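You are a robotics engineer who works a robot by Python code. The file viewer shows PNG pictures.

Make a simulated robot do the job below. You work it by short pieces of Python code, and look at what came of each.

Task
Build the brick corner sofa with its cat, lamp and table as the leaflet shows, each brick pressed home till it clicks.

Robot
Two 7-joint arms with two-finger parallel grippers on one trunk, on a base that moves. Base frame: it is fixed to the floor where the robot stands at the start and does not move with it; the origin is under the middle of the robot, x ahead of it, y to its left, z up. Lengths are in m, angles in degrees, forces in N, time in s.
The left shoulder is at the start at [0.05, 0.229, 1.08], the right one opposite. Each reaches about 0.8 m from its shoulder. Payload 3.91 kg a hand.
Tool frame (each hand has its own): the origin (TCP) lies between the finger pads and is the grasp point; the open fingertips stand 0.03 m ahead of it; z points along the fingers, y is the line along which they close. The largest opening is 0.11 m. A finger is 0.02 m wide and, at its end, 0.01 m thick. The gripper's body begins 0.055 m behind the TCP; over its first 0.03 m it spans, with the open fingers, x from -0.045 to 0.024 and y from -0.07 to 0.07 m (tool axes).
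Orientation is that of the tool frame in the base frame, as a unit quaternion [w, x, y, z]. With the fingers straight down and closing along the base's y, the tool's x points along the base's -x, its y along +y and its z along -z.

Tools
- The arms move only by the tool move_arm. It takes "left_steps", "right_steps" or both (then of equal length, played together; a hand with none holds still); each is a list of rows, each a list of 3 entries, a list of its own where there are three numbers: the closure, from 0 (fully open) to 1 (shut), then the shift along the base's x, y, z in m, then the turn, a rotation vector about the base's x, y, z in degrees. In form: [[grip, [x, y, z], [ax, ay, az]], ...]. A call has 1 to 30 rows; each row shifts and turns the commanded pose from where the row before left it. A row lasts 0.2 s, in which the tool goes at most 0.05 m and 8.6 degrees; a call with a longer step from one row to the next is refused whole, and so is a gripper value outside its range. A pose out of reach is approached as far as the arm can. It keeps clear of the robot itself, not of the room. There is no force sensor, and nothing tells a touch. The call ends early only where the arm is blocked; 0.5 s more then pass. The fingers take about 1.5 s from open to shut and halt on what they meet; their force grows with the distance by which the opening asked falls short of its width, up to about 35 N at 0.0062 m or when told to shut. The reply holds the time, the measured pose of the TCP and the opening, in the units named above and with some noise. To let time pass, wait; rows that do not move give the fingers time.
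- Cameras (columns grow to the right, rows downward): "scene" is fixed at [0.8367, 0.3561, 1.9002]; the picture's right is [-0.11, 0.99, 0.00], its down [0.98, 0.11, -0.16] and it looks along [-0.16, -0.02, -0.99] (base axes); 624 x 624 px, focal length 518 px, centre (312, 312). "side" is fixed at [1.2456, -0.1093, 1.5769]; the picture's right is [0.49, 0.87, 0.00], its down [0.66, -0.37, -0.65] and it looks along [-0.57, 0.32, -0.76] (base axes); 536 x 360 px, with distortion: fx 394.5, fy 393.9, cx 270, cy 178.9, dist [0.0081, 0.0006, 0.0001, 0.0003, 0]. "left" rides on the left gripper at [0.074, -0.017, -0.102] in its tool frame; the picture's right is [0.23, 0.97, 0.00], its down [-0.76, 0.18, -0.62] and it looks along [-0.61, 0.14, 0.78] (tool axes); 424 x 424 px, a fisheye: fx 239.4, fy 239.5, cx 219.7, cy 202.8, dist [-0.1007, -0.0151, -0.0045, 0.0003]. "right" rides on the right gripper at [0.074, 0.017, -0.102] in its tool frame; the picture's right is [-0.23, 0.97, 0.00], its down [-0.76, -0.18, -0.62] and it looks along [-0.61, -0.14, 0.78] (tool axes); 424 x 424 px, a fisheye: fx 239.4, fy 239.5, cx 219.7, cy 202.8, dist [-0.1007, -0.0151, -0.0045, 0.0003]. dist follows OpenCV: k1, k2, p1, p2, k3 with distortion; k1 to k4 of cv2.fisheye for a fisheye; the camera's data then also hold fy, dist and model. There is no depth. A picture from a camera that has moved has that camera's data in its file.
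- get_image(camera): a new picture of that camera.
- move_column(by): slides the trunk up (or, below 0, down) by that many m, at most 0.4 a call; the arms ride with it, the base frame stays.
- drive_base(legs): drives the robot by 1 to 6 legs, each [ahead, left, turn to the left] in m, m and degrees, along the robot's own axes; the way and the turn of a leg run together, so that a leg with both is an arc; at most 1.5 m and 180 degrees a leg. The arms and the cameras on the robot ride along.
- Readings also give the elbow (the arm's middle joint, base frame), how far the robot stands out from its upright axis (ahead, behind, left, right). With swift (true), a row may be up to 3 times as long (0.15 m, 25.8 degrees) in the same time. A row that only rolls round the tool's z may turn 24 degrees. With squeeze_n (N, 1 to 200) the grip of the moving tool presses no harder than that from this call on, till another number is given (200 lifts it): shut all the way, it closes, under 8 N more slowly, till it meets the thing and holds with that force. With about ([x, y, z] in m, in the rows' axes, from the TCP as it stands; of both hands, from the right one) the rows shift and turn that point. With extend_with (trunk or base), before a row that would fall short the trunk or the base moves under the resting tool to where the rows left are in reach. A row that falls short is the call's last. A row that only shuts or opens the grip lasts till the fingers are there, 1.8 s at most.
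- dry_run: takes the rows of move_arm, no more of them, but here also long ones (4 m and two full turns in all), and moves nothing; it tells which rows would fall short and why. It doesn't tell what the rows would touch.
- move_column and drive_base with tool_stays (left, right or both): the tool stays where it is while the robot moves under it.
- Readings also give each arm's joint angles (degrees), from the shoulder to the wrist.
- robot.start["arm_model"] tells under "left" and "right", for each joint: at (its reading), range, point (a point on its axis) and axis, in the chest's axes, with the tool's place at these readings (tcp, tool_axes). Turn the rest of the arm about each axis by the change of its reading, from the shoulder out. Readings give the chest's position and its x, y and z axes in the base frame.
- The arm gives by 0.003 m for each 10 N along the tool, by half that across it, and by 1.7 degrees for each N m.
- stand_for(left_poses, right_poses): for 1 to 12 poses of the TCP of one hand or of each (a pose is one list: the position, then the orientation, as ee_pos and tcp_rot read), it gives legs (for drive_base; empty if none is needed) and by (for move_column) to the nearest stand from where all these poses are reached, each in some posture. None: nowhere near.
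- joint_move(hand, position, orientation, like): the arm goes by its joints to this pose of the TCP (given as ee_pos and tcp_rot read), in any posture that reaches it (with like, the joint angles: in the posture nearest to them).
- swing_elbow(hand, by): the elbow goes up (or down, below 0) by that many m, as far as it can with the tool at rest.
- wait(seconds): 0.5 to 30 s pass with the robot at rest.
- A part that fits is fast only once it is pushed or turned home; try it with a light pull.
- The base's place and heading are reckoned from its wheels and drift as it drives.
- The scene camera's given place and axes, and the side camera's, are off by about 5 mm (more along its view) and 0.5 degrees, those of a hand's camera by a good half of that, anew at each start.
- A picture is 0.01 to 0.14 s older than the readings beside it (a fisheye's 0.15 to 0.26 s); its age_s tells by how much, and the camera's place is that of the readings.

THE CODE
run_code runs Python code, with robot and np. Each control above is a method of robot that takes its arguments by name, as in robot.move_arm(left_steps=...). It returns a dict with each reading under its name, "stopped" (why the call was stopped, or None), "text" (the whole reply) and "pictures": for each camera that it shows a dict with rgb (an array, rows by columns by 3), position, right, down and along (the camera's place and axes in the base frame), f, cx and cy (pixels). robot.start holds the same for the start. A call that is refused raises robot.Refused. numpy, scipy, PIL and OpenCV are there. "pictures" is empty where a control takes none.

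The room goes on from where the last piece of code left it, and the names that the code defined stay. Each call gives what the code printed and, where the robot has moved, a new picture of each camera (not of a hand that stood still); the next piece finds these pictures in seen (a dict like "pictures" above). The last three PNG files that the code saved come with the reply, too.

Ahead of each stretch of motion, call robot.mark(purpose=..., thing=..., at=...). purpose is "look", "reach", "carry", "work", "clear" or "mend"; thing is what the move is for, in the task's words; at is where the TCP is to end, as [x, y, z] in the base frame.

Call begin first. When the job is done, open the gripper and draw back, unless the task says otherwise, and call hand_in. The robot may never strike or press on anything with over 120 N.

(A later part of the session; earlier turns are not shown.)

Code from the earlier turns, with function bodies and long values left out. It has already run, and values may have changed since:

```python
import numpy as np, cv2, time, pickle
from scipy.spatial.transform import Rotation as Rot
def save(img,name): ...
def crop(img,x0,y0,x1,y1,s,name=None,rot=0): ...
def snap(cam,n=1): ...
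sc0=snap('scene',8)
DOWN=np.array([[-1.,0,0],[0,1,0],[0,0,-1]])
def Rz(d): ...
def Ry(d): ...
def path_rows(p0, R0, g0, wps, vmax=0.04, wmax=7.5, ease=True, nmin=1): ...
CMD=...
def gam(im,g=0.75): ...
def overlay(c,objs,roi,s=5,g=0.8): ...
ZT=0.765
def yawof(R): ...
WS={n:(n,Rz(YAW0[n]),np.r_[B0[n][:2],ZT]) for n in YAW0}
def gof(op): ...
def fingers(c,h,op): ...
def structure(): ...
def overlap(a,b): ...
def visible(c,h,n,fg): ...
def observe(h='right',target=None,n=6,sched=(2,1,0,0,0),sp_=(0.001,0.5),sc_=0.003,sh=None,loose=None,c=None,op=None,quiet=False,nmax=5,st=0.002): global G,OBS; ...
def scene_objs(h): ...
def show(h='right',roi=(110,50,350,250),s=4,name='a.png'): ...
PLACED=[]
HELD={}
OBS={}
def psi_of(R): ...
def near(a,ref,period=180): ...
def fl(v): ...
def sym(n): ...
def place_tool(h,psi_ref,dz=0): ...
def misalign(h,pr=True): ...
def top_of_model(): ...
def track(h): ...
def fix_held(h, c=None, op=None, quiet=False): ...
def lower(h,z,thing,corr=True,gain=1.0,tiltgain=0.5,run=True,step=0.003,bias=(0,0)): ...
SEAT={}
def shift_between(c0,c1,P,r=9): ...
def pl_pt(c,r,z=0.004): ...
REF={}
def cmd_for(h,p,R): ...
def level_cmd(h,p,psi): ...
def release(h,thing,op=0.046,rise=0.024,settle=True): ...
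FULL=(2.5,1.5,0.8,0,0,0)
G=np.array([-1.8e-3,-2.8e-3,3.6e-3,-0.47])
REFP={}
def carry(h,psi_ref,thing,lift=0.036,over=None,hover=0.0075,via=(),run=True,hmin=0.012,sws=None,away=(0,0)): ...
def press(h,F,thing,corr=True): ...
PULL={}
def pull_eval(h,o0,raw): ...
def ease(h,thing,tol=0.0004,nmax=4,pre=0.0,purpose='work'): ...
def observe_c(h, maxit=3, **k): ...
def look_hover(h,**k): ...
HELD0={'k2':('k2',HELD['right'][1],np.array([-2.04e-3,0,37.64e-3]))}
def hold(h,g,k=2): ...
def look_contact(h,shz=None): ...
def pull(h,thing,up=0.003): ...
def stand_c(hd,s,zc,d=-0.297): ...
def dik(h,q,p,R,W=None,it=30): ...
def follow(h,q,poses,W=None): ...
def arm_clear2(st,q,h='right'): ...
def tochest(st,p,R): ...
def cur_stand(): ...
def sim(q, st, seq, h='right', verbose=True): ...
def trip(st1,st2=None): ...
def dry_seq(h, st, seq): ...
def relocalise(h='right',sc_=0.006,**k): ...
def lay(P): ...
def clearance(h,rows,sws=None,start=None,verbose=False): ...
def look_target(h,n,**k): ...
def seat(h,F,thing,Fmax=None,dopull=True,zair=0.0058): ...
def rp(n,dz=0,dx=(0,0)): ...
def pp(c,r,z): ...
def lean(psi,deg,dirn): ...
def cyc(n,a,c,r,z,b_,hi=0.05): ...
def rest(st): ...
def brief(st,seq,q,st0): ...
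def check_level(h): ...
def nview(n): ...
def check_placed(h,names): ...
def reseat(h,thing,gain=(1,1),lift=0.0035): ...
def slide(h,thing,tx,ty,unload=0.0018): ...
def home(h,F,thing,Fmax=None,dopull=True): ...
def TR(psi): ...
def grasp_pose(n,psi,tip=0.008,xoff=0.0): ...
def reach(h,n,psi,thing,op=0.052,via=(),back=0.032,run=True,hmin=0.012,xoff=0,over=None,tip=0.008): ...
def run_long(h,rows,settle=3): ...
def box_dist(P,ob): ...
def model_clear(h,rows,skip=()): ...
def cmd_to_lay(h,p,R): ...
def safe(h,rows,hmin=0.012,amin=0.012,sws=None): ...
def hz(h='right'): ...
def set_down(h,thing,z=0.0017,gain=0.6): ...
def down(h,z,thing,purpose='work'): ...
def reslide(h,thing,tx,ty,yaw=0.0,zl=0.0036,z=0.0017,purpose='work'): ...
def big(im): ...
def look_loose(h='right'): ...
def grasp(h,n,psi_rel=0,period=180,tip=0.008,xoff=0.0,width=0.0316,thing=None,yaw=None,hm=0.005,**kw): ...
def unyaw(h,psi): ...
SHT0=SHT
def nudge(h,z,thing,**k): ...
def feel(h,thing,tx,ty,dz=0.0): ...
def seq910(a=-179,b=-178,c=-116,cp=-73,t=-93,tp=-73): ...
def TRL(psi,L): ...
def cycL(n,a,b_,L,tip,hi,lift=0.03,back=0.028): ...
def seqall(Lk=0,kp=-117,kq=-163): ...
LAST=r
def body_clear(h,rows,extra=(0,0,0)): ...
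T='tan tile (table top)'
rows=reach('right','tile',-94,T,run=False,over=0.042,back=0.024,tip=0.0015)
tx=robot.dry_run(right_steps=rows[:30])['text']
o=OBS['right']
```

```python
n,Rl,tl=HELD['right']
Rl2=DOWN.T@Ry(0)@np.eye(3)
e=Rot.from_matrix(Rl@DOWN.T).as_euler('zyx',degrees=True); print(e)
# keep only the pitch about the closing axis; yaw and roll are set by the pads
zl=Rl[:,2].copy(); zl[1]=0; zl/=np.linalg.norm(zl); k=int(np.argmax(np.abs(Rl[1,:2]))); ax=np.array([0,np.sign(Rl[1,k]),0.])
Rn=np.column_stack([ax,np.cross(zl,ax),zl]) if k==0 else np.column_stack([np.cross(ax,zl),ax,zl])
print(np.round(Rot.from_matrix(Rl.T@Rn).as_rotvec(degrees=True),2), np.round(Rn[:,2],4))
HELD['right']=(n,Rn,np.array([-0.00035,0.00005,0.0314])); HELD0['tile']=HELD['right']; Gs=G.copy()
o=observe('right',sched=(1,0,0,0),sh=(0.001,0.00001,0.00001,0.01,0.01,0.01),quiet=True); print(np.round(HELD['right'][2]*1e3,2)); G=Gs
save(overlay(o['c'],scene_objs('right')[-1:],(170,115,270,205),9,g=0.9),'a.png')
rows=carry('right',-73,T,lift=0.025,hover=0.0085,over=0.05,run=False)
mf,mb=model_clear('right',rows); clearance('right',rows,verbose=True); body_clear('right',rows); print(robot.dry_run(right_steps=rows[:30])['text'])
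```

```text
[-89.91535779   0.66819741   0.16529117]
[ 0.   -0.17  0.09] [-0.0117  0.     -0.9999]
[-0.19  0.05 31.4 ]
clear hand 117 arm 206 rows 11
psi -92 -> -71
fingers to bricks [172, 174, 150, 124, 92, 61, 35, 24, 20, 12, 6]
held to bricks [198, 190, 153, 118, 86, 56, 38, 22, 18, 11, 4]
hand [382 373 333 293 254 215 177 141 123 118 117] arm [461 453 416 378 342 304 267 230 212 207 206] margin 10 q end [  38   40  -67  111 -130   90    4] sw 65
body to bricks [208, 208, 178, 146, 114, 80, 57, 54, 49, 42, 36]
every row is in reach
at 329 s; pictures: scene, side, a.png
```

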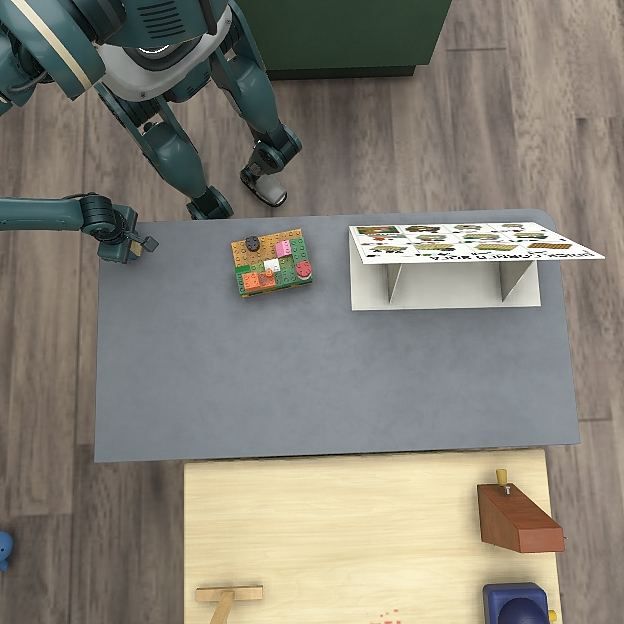

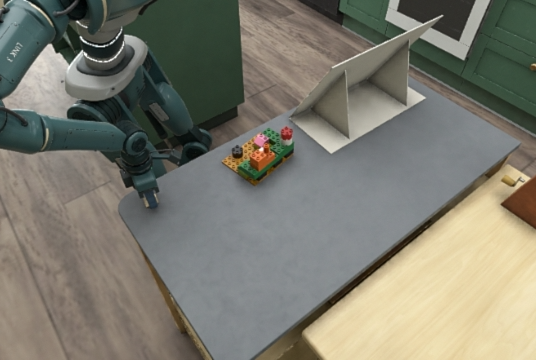

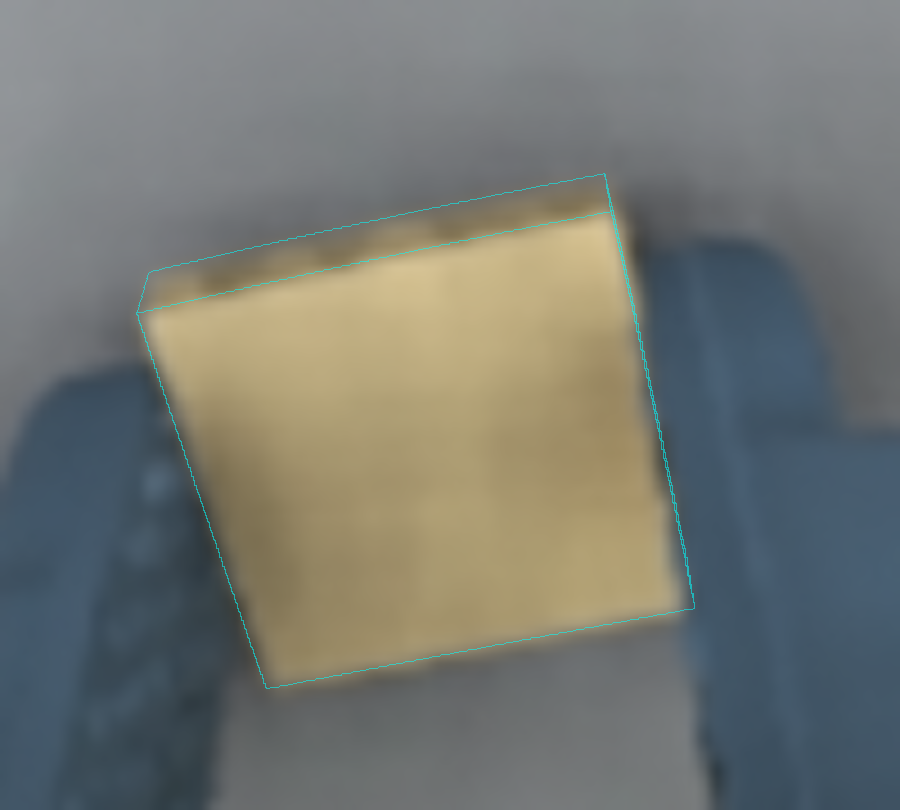

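```python
HELD['right']=('tile',Rn,np.array([-0.0003,0.00005,0.0314])); HELD0['tile']=HELD['right']
SHT=(0.00002,0.00001,0.00002,0.01,0.01,0.01)
r=carry('right',-73,T,lift=0.025,hover=0.0085,over=0.05)
d,a=look_hover('right'); hz(); print(np.round(HELD['right'][2]*1e3,2)); show()
```

```text
clear hand 117 arm 206 rows 11
psi -92 -> -71
t 332.2 right pos [0.5235 0.2002 0.8279] err mm [-0.5  0.  -1.7] rot err [-0.04 -0.25 -0.08] open 0.0305 J [39.2, 40.4, -68.7, 110.8, -129.7, 89.4, 5.4] stopped None
vis-cmd [-4.25 -7.87  1.9 ] [ 0.25 -0.38 -1.03] swivel 66
MISALIGN tile xyz mm [-0.56 -0.84  9.54] (tool axes [-0.6  -0.73] ) yaw -0.05 tilt [-0.17 -0.88]
horizontal tool axes mm [-0.62 -0.8   9.54]
[-0.35  0.05 31.39]
at 332 s; pictures: scene, right, side, a.png
```

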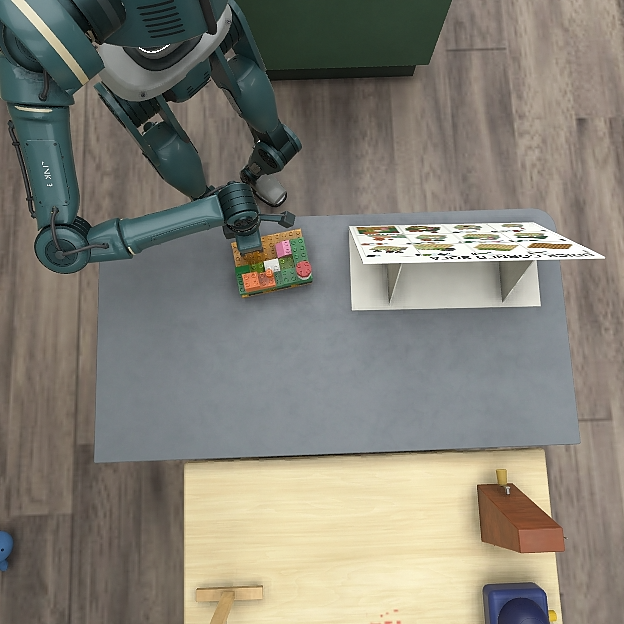

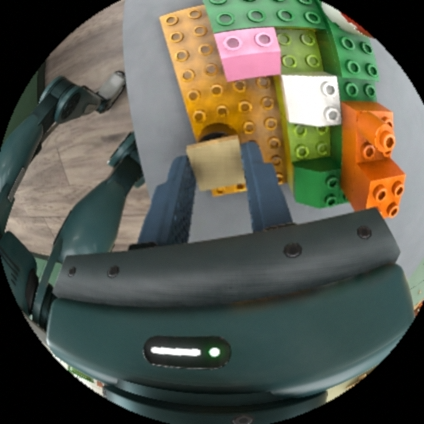

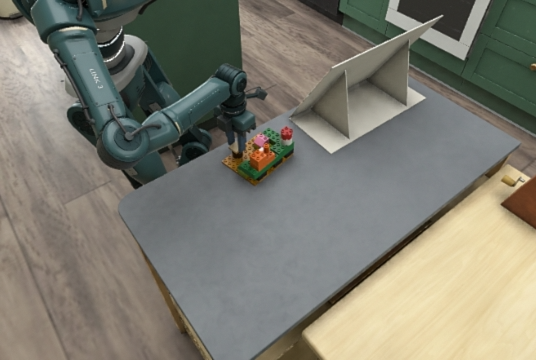

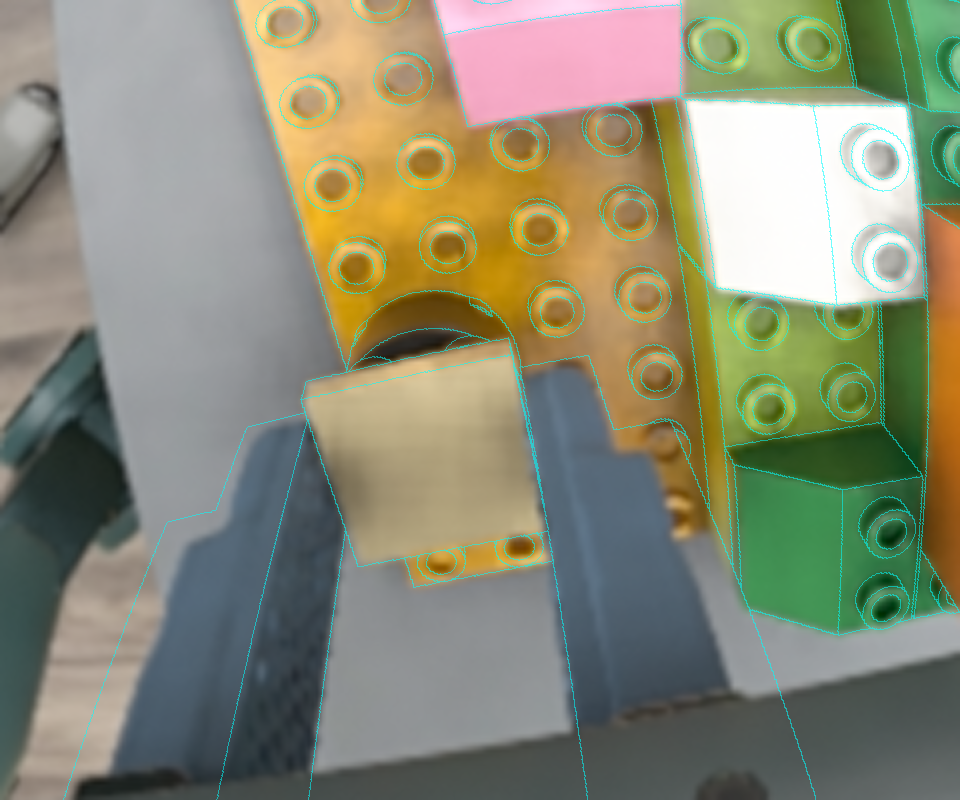

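```python
d,a=nudge('right',0.006,T,gain=0.8,tiltgain=0.6); hz()
if np.linalg.norm(d[:2])<0.0015 and abs(a)<1:
    d,a=set_down('right',T,gain=0.72,z=0.0022); hz()
print(np.round(HELD['right'][2]*1e3,2))
```

```text
t 333.1 right pos [0.5236 0.1999 0.8238] err mm [-0.9 -1.3 -2.3] rot err [ 0.01 -0.44 -0.22] open 0.0305 J [39.3, 39.9, -68.9, 109.8, -129.7, 89.5, 5.1] stopped None
vis-cmd [-3.76 -7.14  2.78] [ 0.29 -0.58 -1.06] swivel 66
MISALIGN tile xyz mm [0.61 0.43 6.88] (tool axes [0.17 0.76] ) yaw -0.05 tilt [-0.26 -0.39]
horizontal tool axes mm [0.21 0.72 6.88]
t 334.0 right pos [0.5243 0.2014 0.8235] err mm [0.2 0.5 2.1] rot err [ 0.04 -0.6  -0.13] open 0.0305 J [39.2, 39.8, -69.0, 109.7, -130.0, 89.4, 5.1] stopped None
vis-cmd [-3.52 -7.01  6.22] [ 0.34 -0.72 -1.14] swivel 66
MISALIGN tile xyz mm [0.4  0.07 5.64] (tool axes [-0.1   0.46] ) yaw -0.1 tilt [-0.4  -0.44]
horizontal tool axes mm [-0.06  0.41  5.64]
[-0.38  0.06 31.4 ]
at 334 s; pictures: scene, right, side
```

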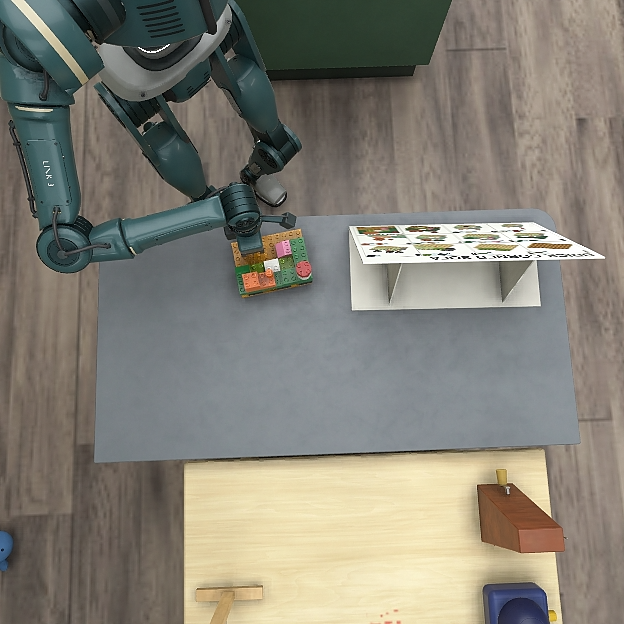

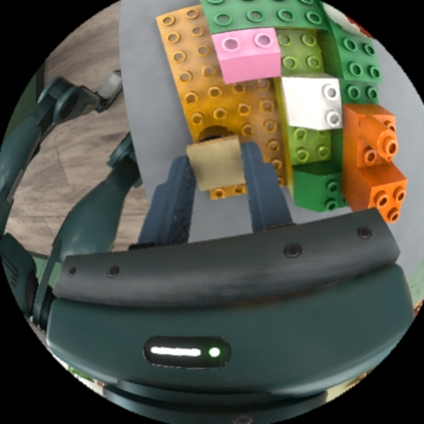

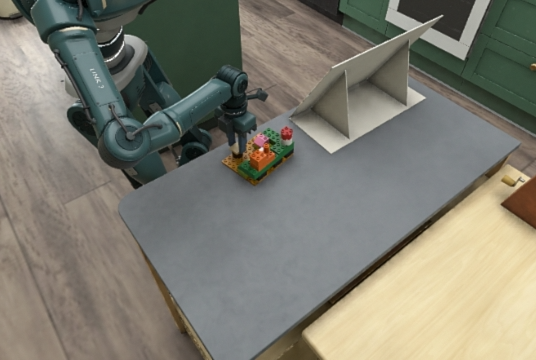

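```python
d,a=reslide('right',T,0.0006,-0.0004,zl=0.0052,z=0.0033); hz(); show(roi=(160,100,280,205),s=8)
```

```text
t 335.3 right pos [0.5229 0.2011 0.8227] err mm [-0.6 -0.2  0.2] rot err [ 0.08 -0.35 -0.13] open 0.0305 J [39.2, 39.7, -69.0, 109.6, -130.0, 89.3, 5.2] stopped None
vis-cmd [-3.72 -6.5   4.22] [ 0.23 -0.62 -1.1 ] swivel 66
MISALIGN tile xyz mm [-0.6   0.96  4.73] (tool axes [ 1.06 -0.24] ) yaw -0.13 tilt [-0.3  -0.33]
horizontal tool axes mm [ 1.1  -0.27  4.73]
at 335 s; pictures: scene, side, a.png
```

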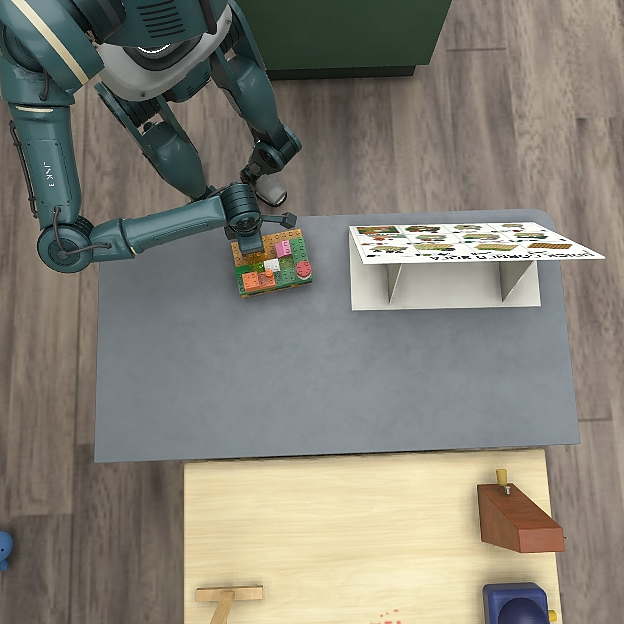

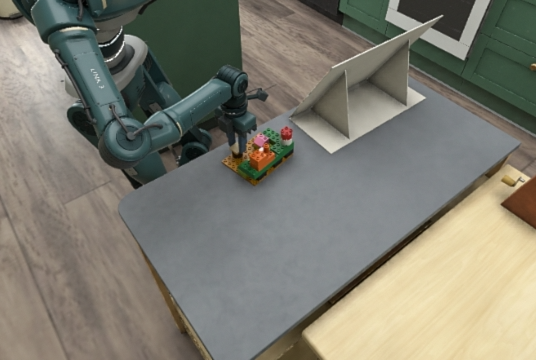

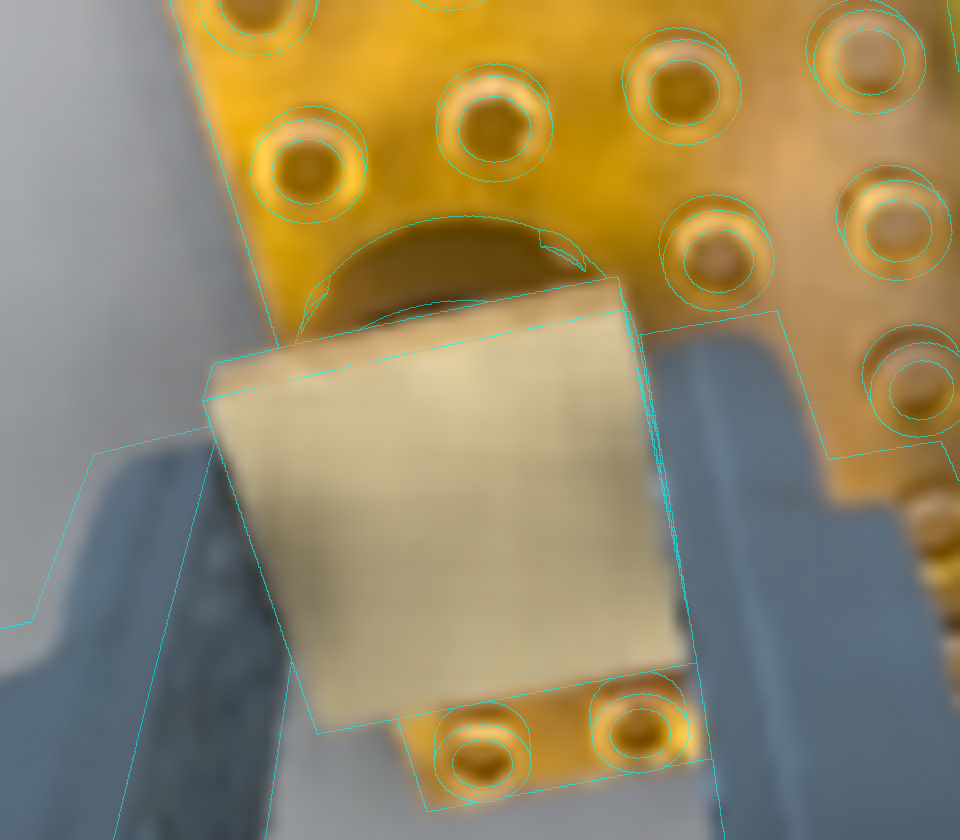

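```python
SEAT['right']=SEAT['right']+[0,0,0.0012]
HELD['right']=('tile',HELD['right'][1],HELD['right'][2]+np.array([-0.0007,0,0.0012])); HELD0['tile']=HELD['right']
down('right',-27*0.0003,T); SHT=(0.0003,0.00001,0.00002,0.01,0.01,0.01); d,a=look_contact('right'); hz(); print(np.round(HELD['right'][2]*1e3,2)); show(roi=(160,100,280,205),s=8)
```

```text
t 336.6 right pos [0.5231 0.2013 0.8187] err mm [-0.4  0.   6.4] rot err [-0.05 -0.53 -0.13] open 0.0305 J [39.0, 39.4, -69.2, 108.8, -130.2, 88.9, 4.8] stopped None
vis-cmd [-3.7  -6.15 11.03] [ 0.22 -0.63 -1.14] swivel 66
MISALIGN tile xyz mm [-0.18  0.3   0.15] (tool axes [ 0.35 -0.08] ) yaw -0.07 tilt [-0.31 -0.32]
horizontal tool axes mm [ 0.35 -0.08  0.15]
[-1.08  0.06 32.61]
at 337 s; pictures: scene, right, side, a.png
```

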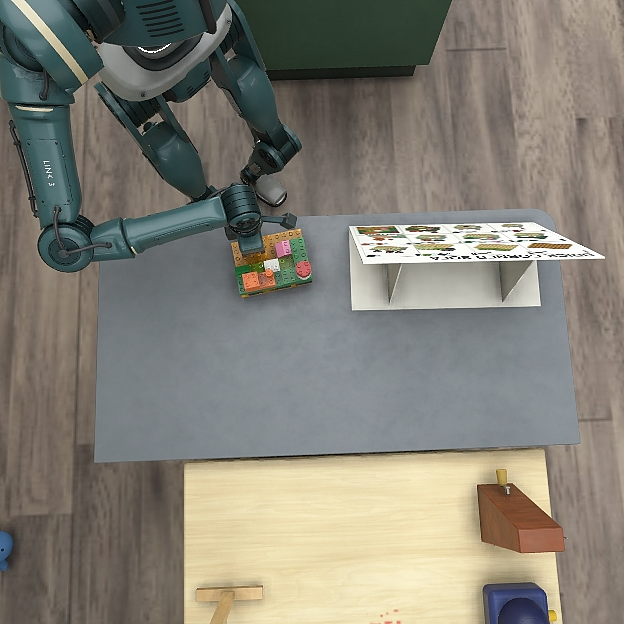

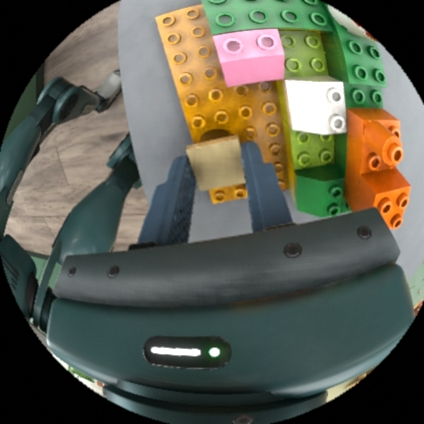

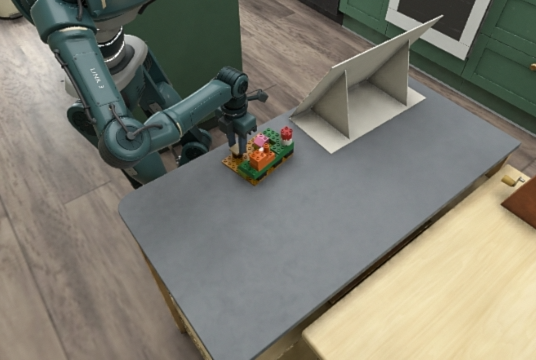

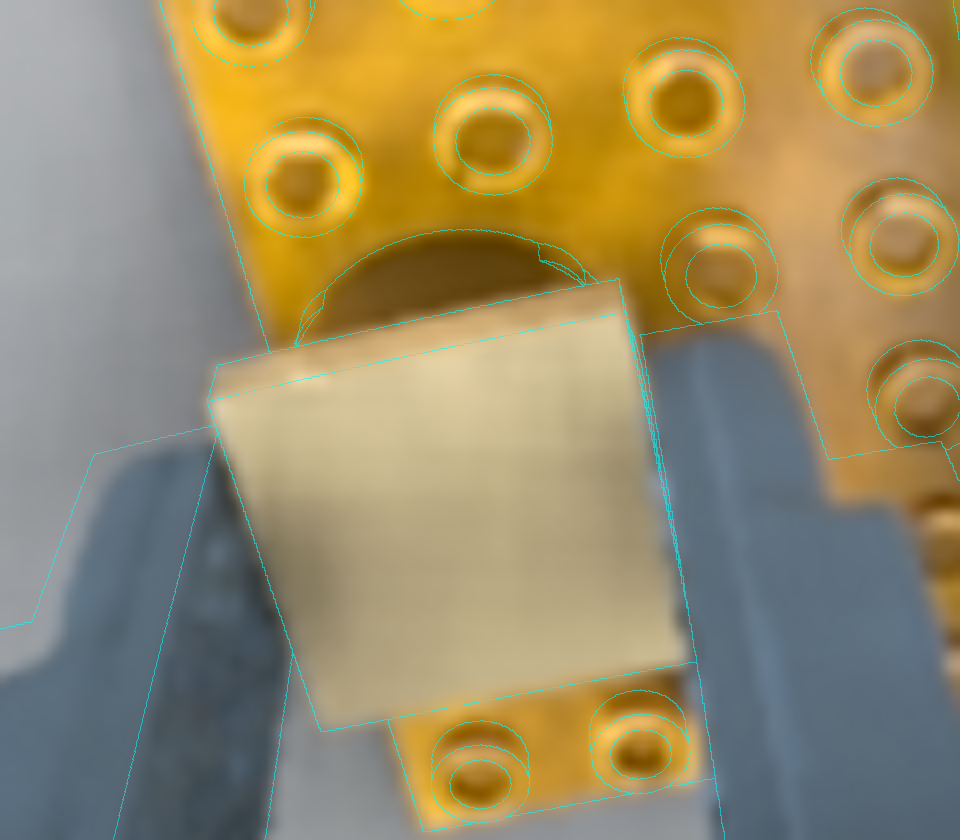

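```python
gap=pull('right',T,0.003)
assert gap<0.0007
r=release('right',T,op=0.046,rise=0.03); SHT=SHT0
check_placed('right',['tile','gslope','wslope','pslope','or4','or2','or1','g4a','g4b','g6','lime4a','lime4b','lime2','gplate']); show(roi=(120,0,424,240),s=4)
```

```text
t 337.6 right pos [0.5229 0.2011 0.8221] err mm [-0.6 -0.2 -1.3] rot err [-0.23  0.01 -0.13] open 0.0305 J [39.2, 39.5, -69.0, 109.3, -129.6, 89.4, 5.0] stopped None
PULL: gap opened 0.4 mm; err [3.14 3.32 4.55] camera moved against loose bricks None
t 338.9 right pos [0.5208 0.2025 0.8498] err mm [-2.7  1.2  0.1] rot err [-0.23  0.01 -0.13] open 0.0458 J [41.2, 40.2, -67.6, 112.6, -127.0, 92.9, 6.3] stopped None
tile height error mm [ 0.   0.  -0.5] sd 0.08
gslope height error mm [-0.01 -0.01  0.06] sd 0.08
wslope height error mm [-0.01  0.03  0.07] sd 0.04
pslope height error mm [-0.02  0.03  0.97] sd 0.09
or4 height error mm [ 0.01 -0.03  0.02] sd 0.05
or2 height error mm [-0.   -0.04 -0.02] sd 0.06
or1 height error mm [ 0.01 -0.03  0.38] sd 0.04
g4a height error mm [-0.    0.    0.06] sd 0.07
g4b height error mm [-0.   -0.02  1.67] sd 0.37
g6 height error mm [-0.07 -0.   -0.59] sd 0.07
lime4a height error mm [ 0.01 -0.   -0.43] sd 0.09
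lime4b height error mm [-0.01  0.01  0.04] sd 0.11
lime2 height error mm [-0.02  0.02  0.04] sd 3.0
gplate height error mm [-0.01 -0.   -0.13] sd 0.05
at 339 s; pictures: scene, right, side, a.png
```

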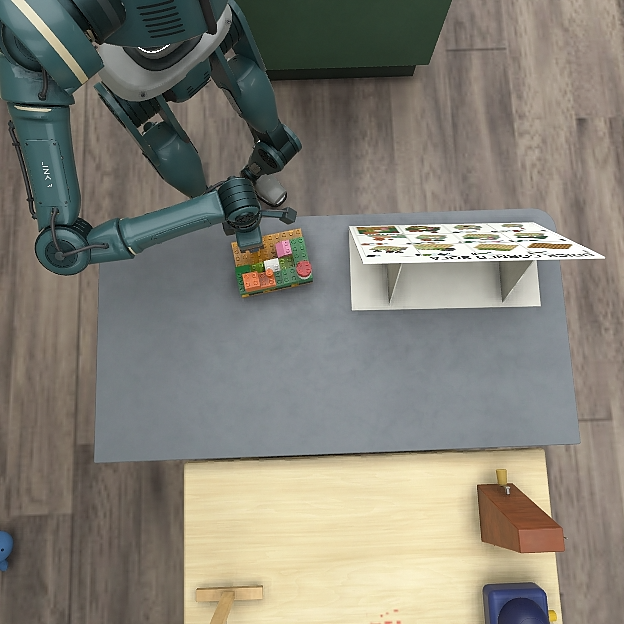

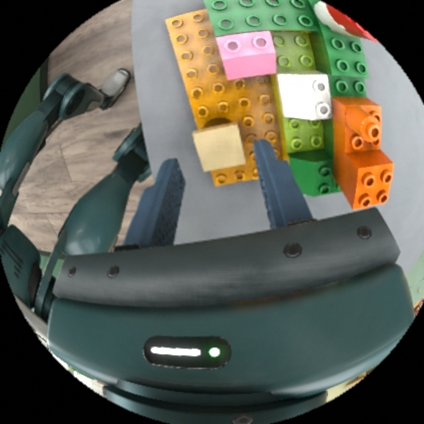

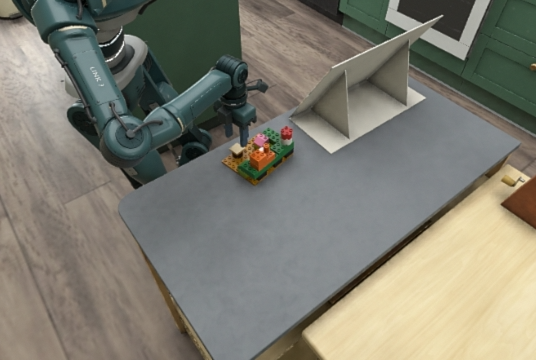

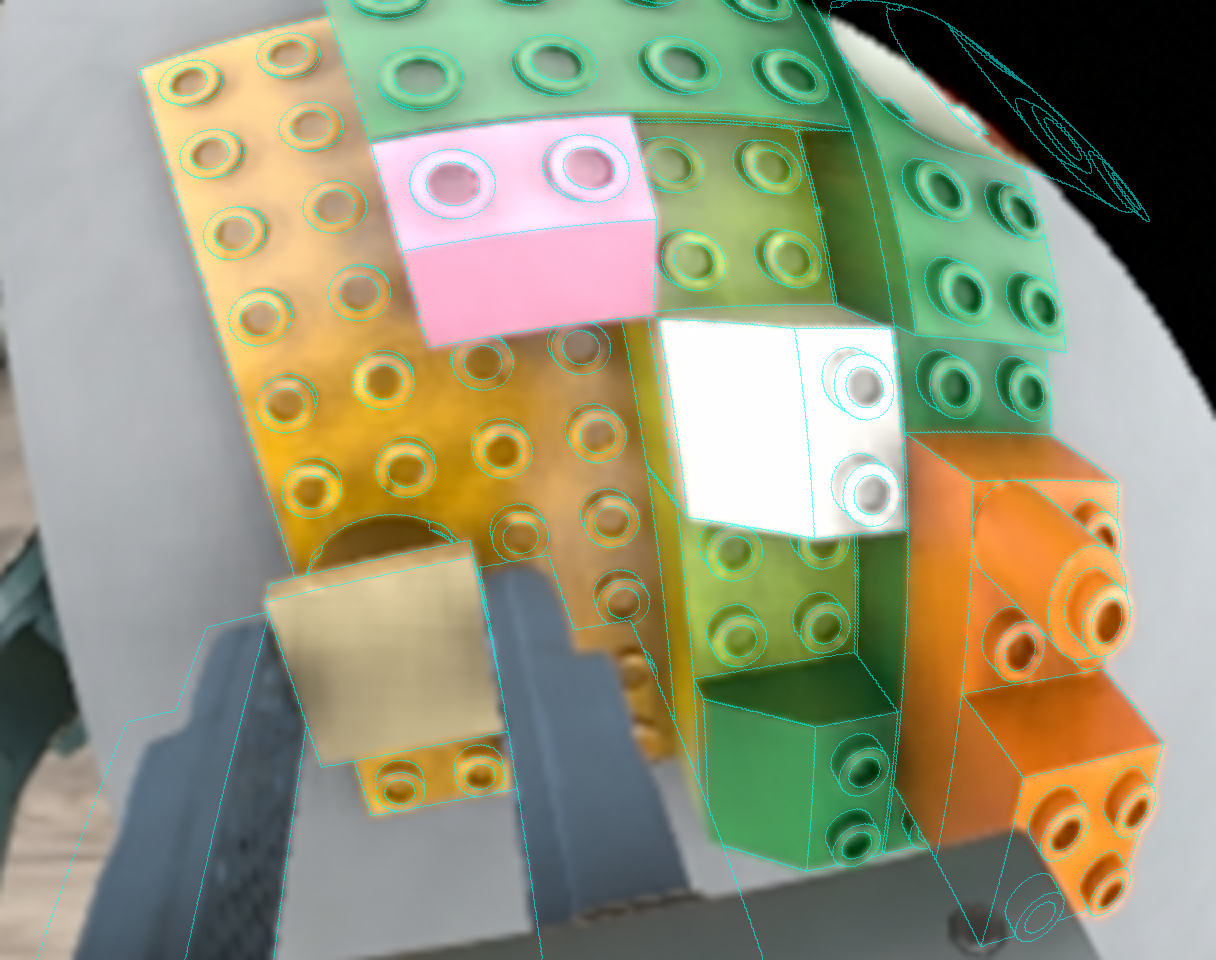

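```python
a0=OBS['right']['raw']['rgb']; a1=PULL['right']['rgb']
def bg(im): return np.clip(gam(cv2.resize(im[90:215,170:290].astype(np.float32),None,fx=5,fy=5,interpolation=cv2.INTER_CUBIC).clip(0,255),0.8),0,255).astype(np.uint8)
save(np.hstack([bg(a0),bg(a1)]),'b.png')
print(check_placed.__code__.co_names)
o=observe('right',sp_=(0.002,1),sched=FULL,quiet=True,n=10); o=observe('right',sp_=(0.002,1),sched=(0,0,0),quiet=True,n=10); REF['right']=o
check_placed('right',['tile','kround','gslope','wslope','pslope','or4','or2','or1','g4a','g4b','g6','lime4a','lime4b','gplate','wround','rround']); show(roi=(120,0,424,240),s=4)
```

```text
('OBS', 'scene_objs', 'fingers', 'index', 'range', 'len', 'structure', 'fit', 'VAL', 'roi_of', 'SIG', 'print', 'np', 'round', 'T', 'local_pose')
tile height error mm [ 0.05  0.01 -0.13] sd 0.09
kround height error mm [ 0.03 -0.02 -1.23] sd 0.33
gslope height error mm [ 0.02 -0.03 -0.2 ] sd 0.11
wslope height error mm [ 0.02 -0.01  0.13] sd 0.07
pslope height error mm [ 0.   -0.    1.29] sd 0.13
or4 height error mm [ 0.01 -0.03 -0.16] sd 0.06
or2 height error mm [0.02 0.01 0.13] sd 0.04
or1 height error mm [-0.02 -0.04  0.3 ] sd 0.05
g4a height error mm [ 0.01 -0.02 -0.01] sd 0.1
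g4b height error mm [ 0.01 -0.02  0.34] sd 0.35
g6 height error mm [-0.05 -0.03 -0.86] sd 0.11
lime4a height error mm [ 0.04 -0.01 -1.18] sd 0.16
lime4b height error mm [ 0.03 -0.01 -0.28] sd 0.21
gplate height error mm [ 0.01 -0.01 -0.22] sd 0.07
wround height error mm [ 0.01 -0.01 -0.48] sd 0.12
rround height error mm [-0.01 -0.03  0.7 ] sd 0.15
at 339 s; pictures: b.png, a.png
```

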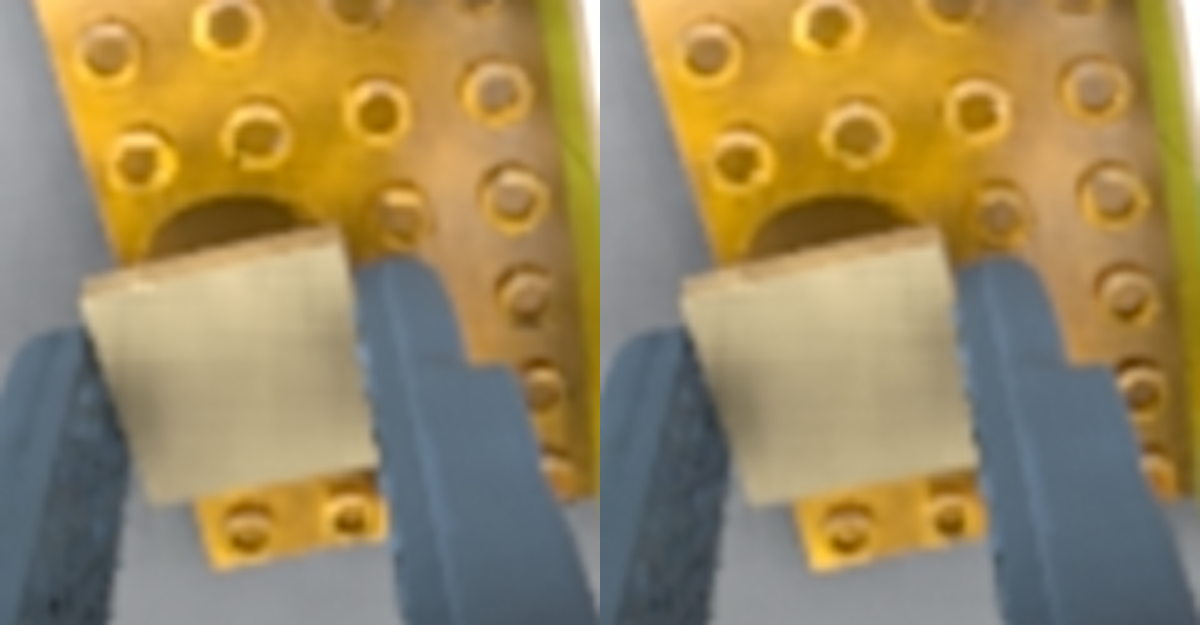

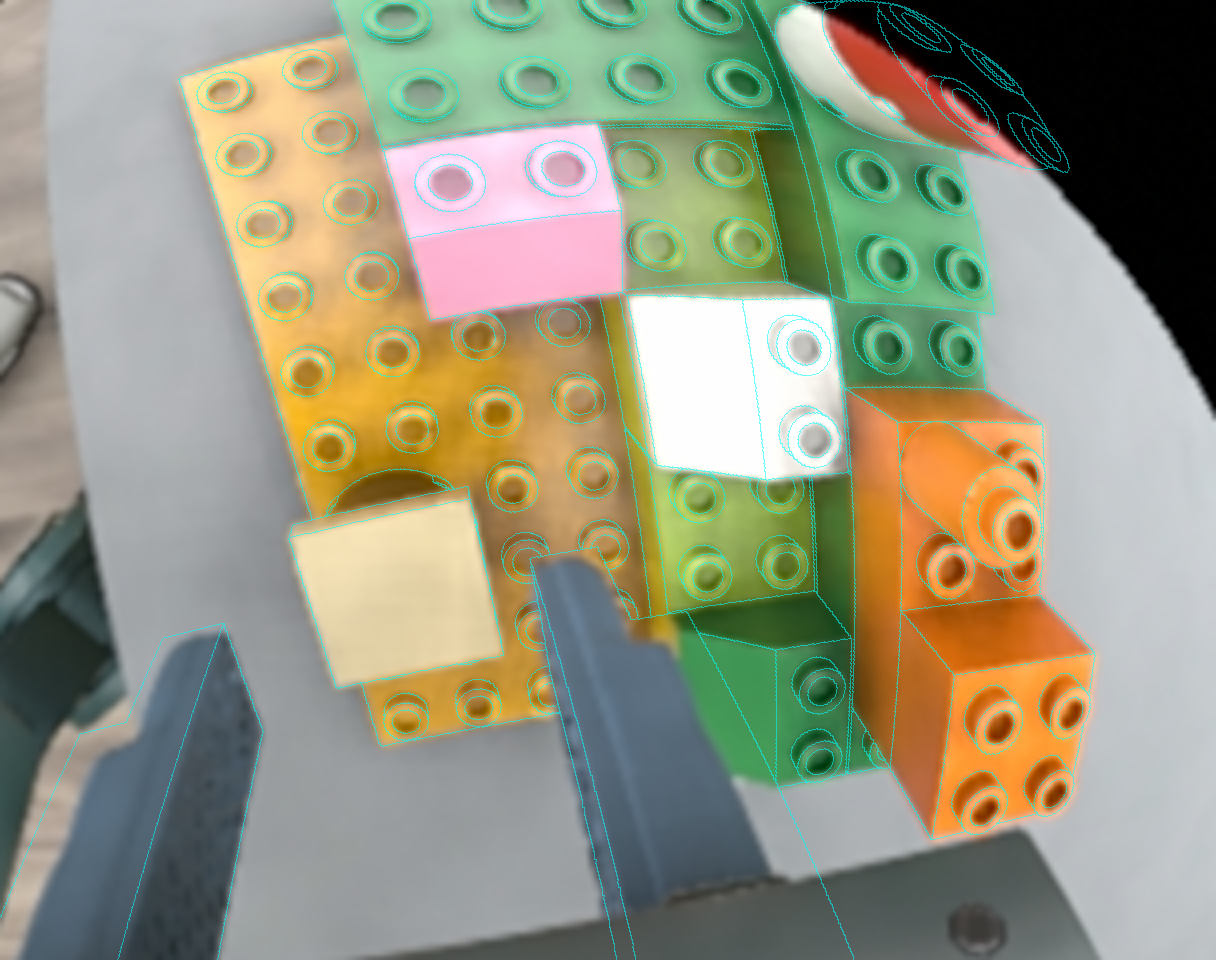

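```python
p0,R0,g=CMD['right']; pe=np.array([0.64,0.04,0.94])
rows=path_rows(p0,R0,g,[(p0+[0.004,-0.025,0.05],R0,gof(0.06)),(pe,Rz(-15)@R0,0.0)])
mf,_=model_clear('right',rows); mb=body_clear('right',rows); clearance('right',rows,verbose=True); tx=robot.dry_run(right_steps=rows)['text']; print(tx)
assert 'every' in tx and mf>0.01 and mb>0.02
robot.mark(purpose='clear',thing='brick corner sofa',at=fl(pe)); r=run_long('right',rows,settle=2)
S=snap('scene',6); crop(S['rgb'],215,215,335,315,8,'a.png'); D_=snap('side',6); crop(D_['rgb'],205,110,315,195,9,'b.png')
```

```text
fingers to bricks [21, 35, 41, 45, 74, 109, 139, 154]
body to bricks [66, 92, 106, 118, 139, 164, 185, 197]
hand [126 143 165 189 216 246 270 284] arm [214 232 254 278 305 333 357 371] margin 15 q end [  35   85  -53  129 -104   80    1] sw 94
every row is in reach
t 341.0 right pos [0.6411 0.0411 0.9385] err mm [ 1.1  1.1 -1.5] rot err [-0.32 -0.27  0.11] open 0.1099 J [34.9, 83.6, -52.8, 128.4, -105.3, 80.5, 1.2] stopped None
at 341 s; pictures: scene, right, side, a.png, b.png
```

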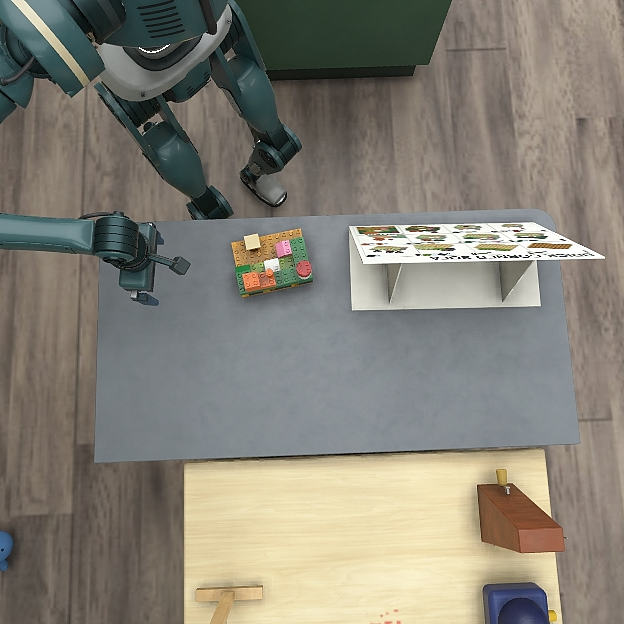

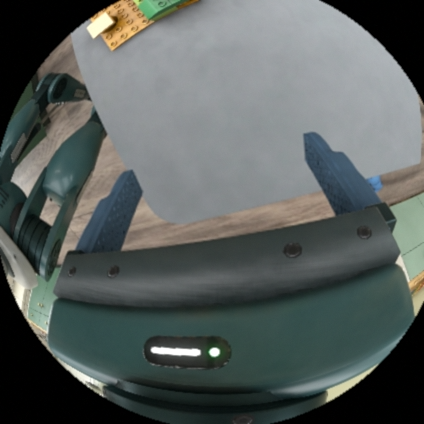

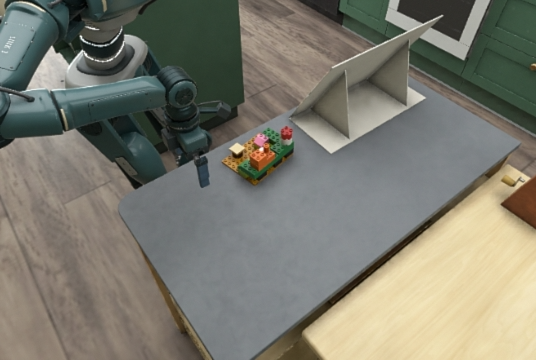

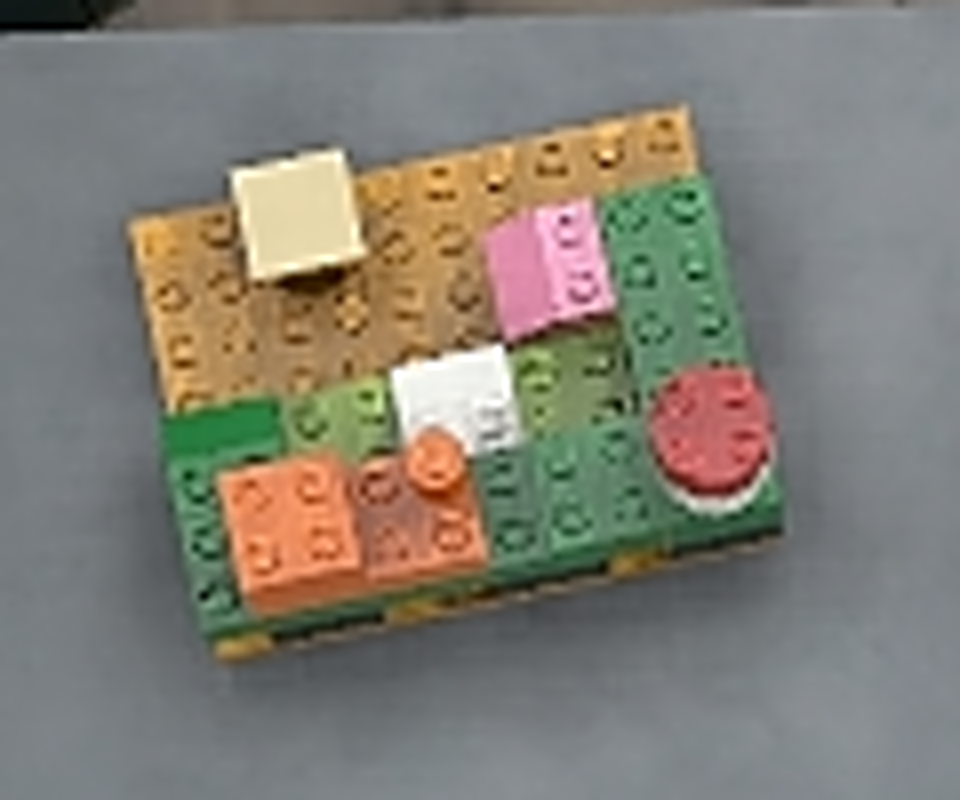

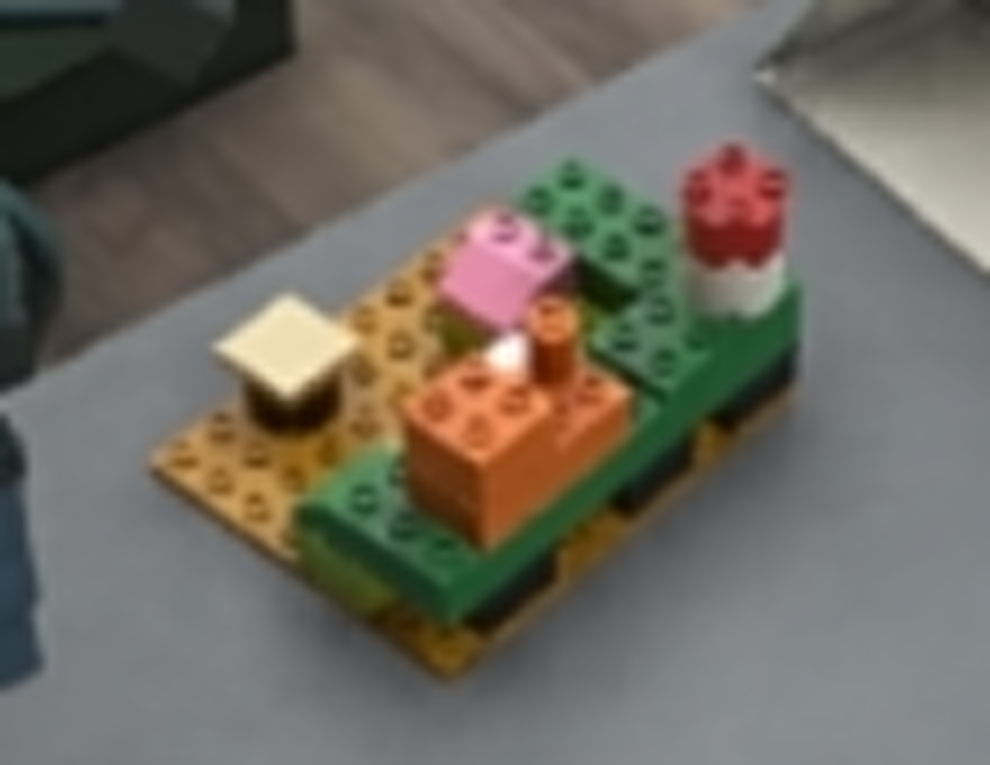

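```python
im0=np.clip(sc0['rgb'],0,255).astype(np.uint8); im1=np.clip(S['rgb'],0,255).astype(np.uint8)
f=lambda im:cv2.resize(im[205:325,215:615],None,fx=3,fy=3,interpolation=cv2.INTER_CUBIC)
save(np.vstack([f(im0),f(im1)]),'a.png'); print(np.round(WS['plate'][2],4),round(yawof(WS['plate'][1]),1),len(PLACED),[k for k in WS if k!='plate'])
```

```text
[0.5561 0.2399 0.765 ] 108.7 21 []
at 341 s; pictures: a.png
```

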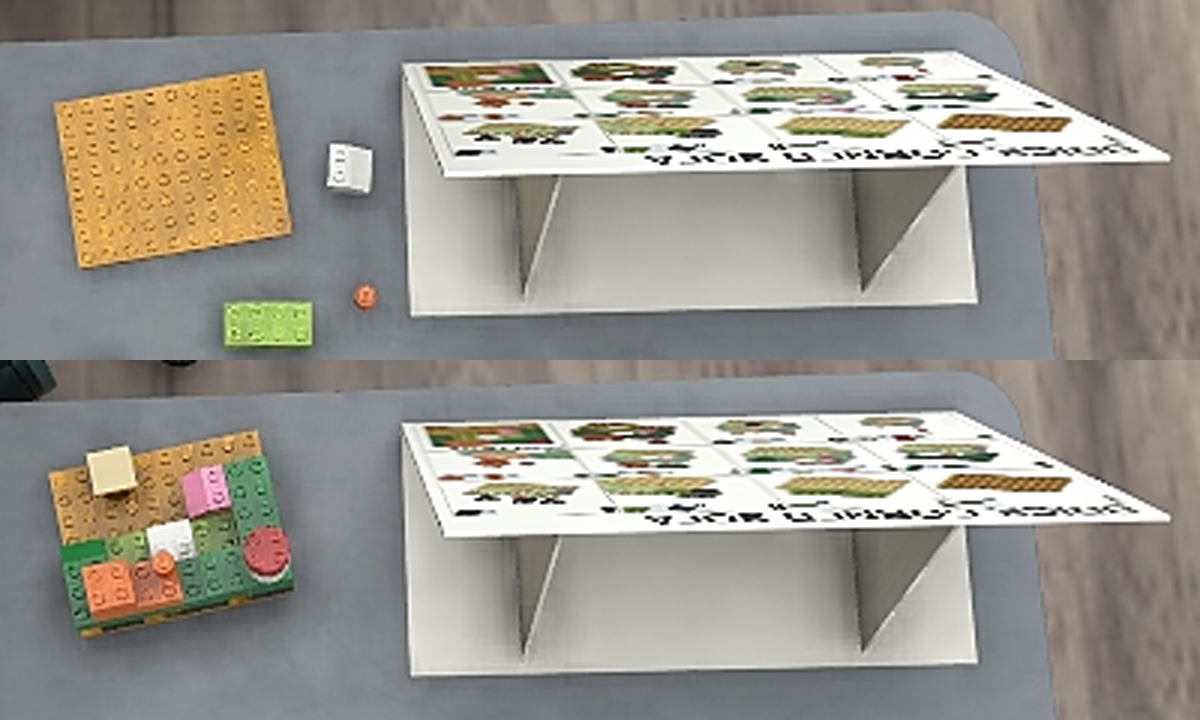

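Request:
hand_in()

```text
Handed in.
```

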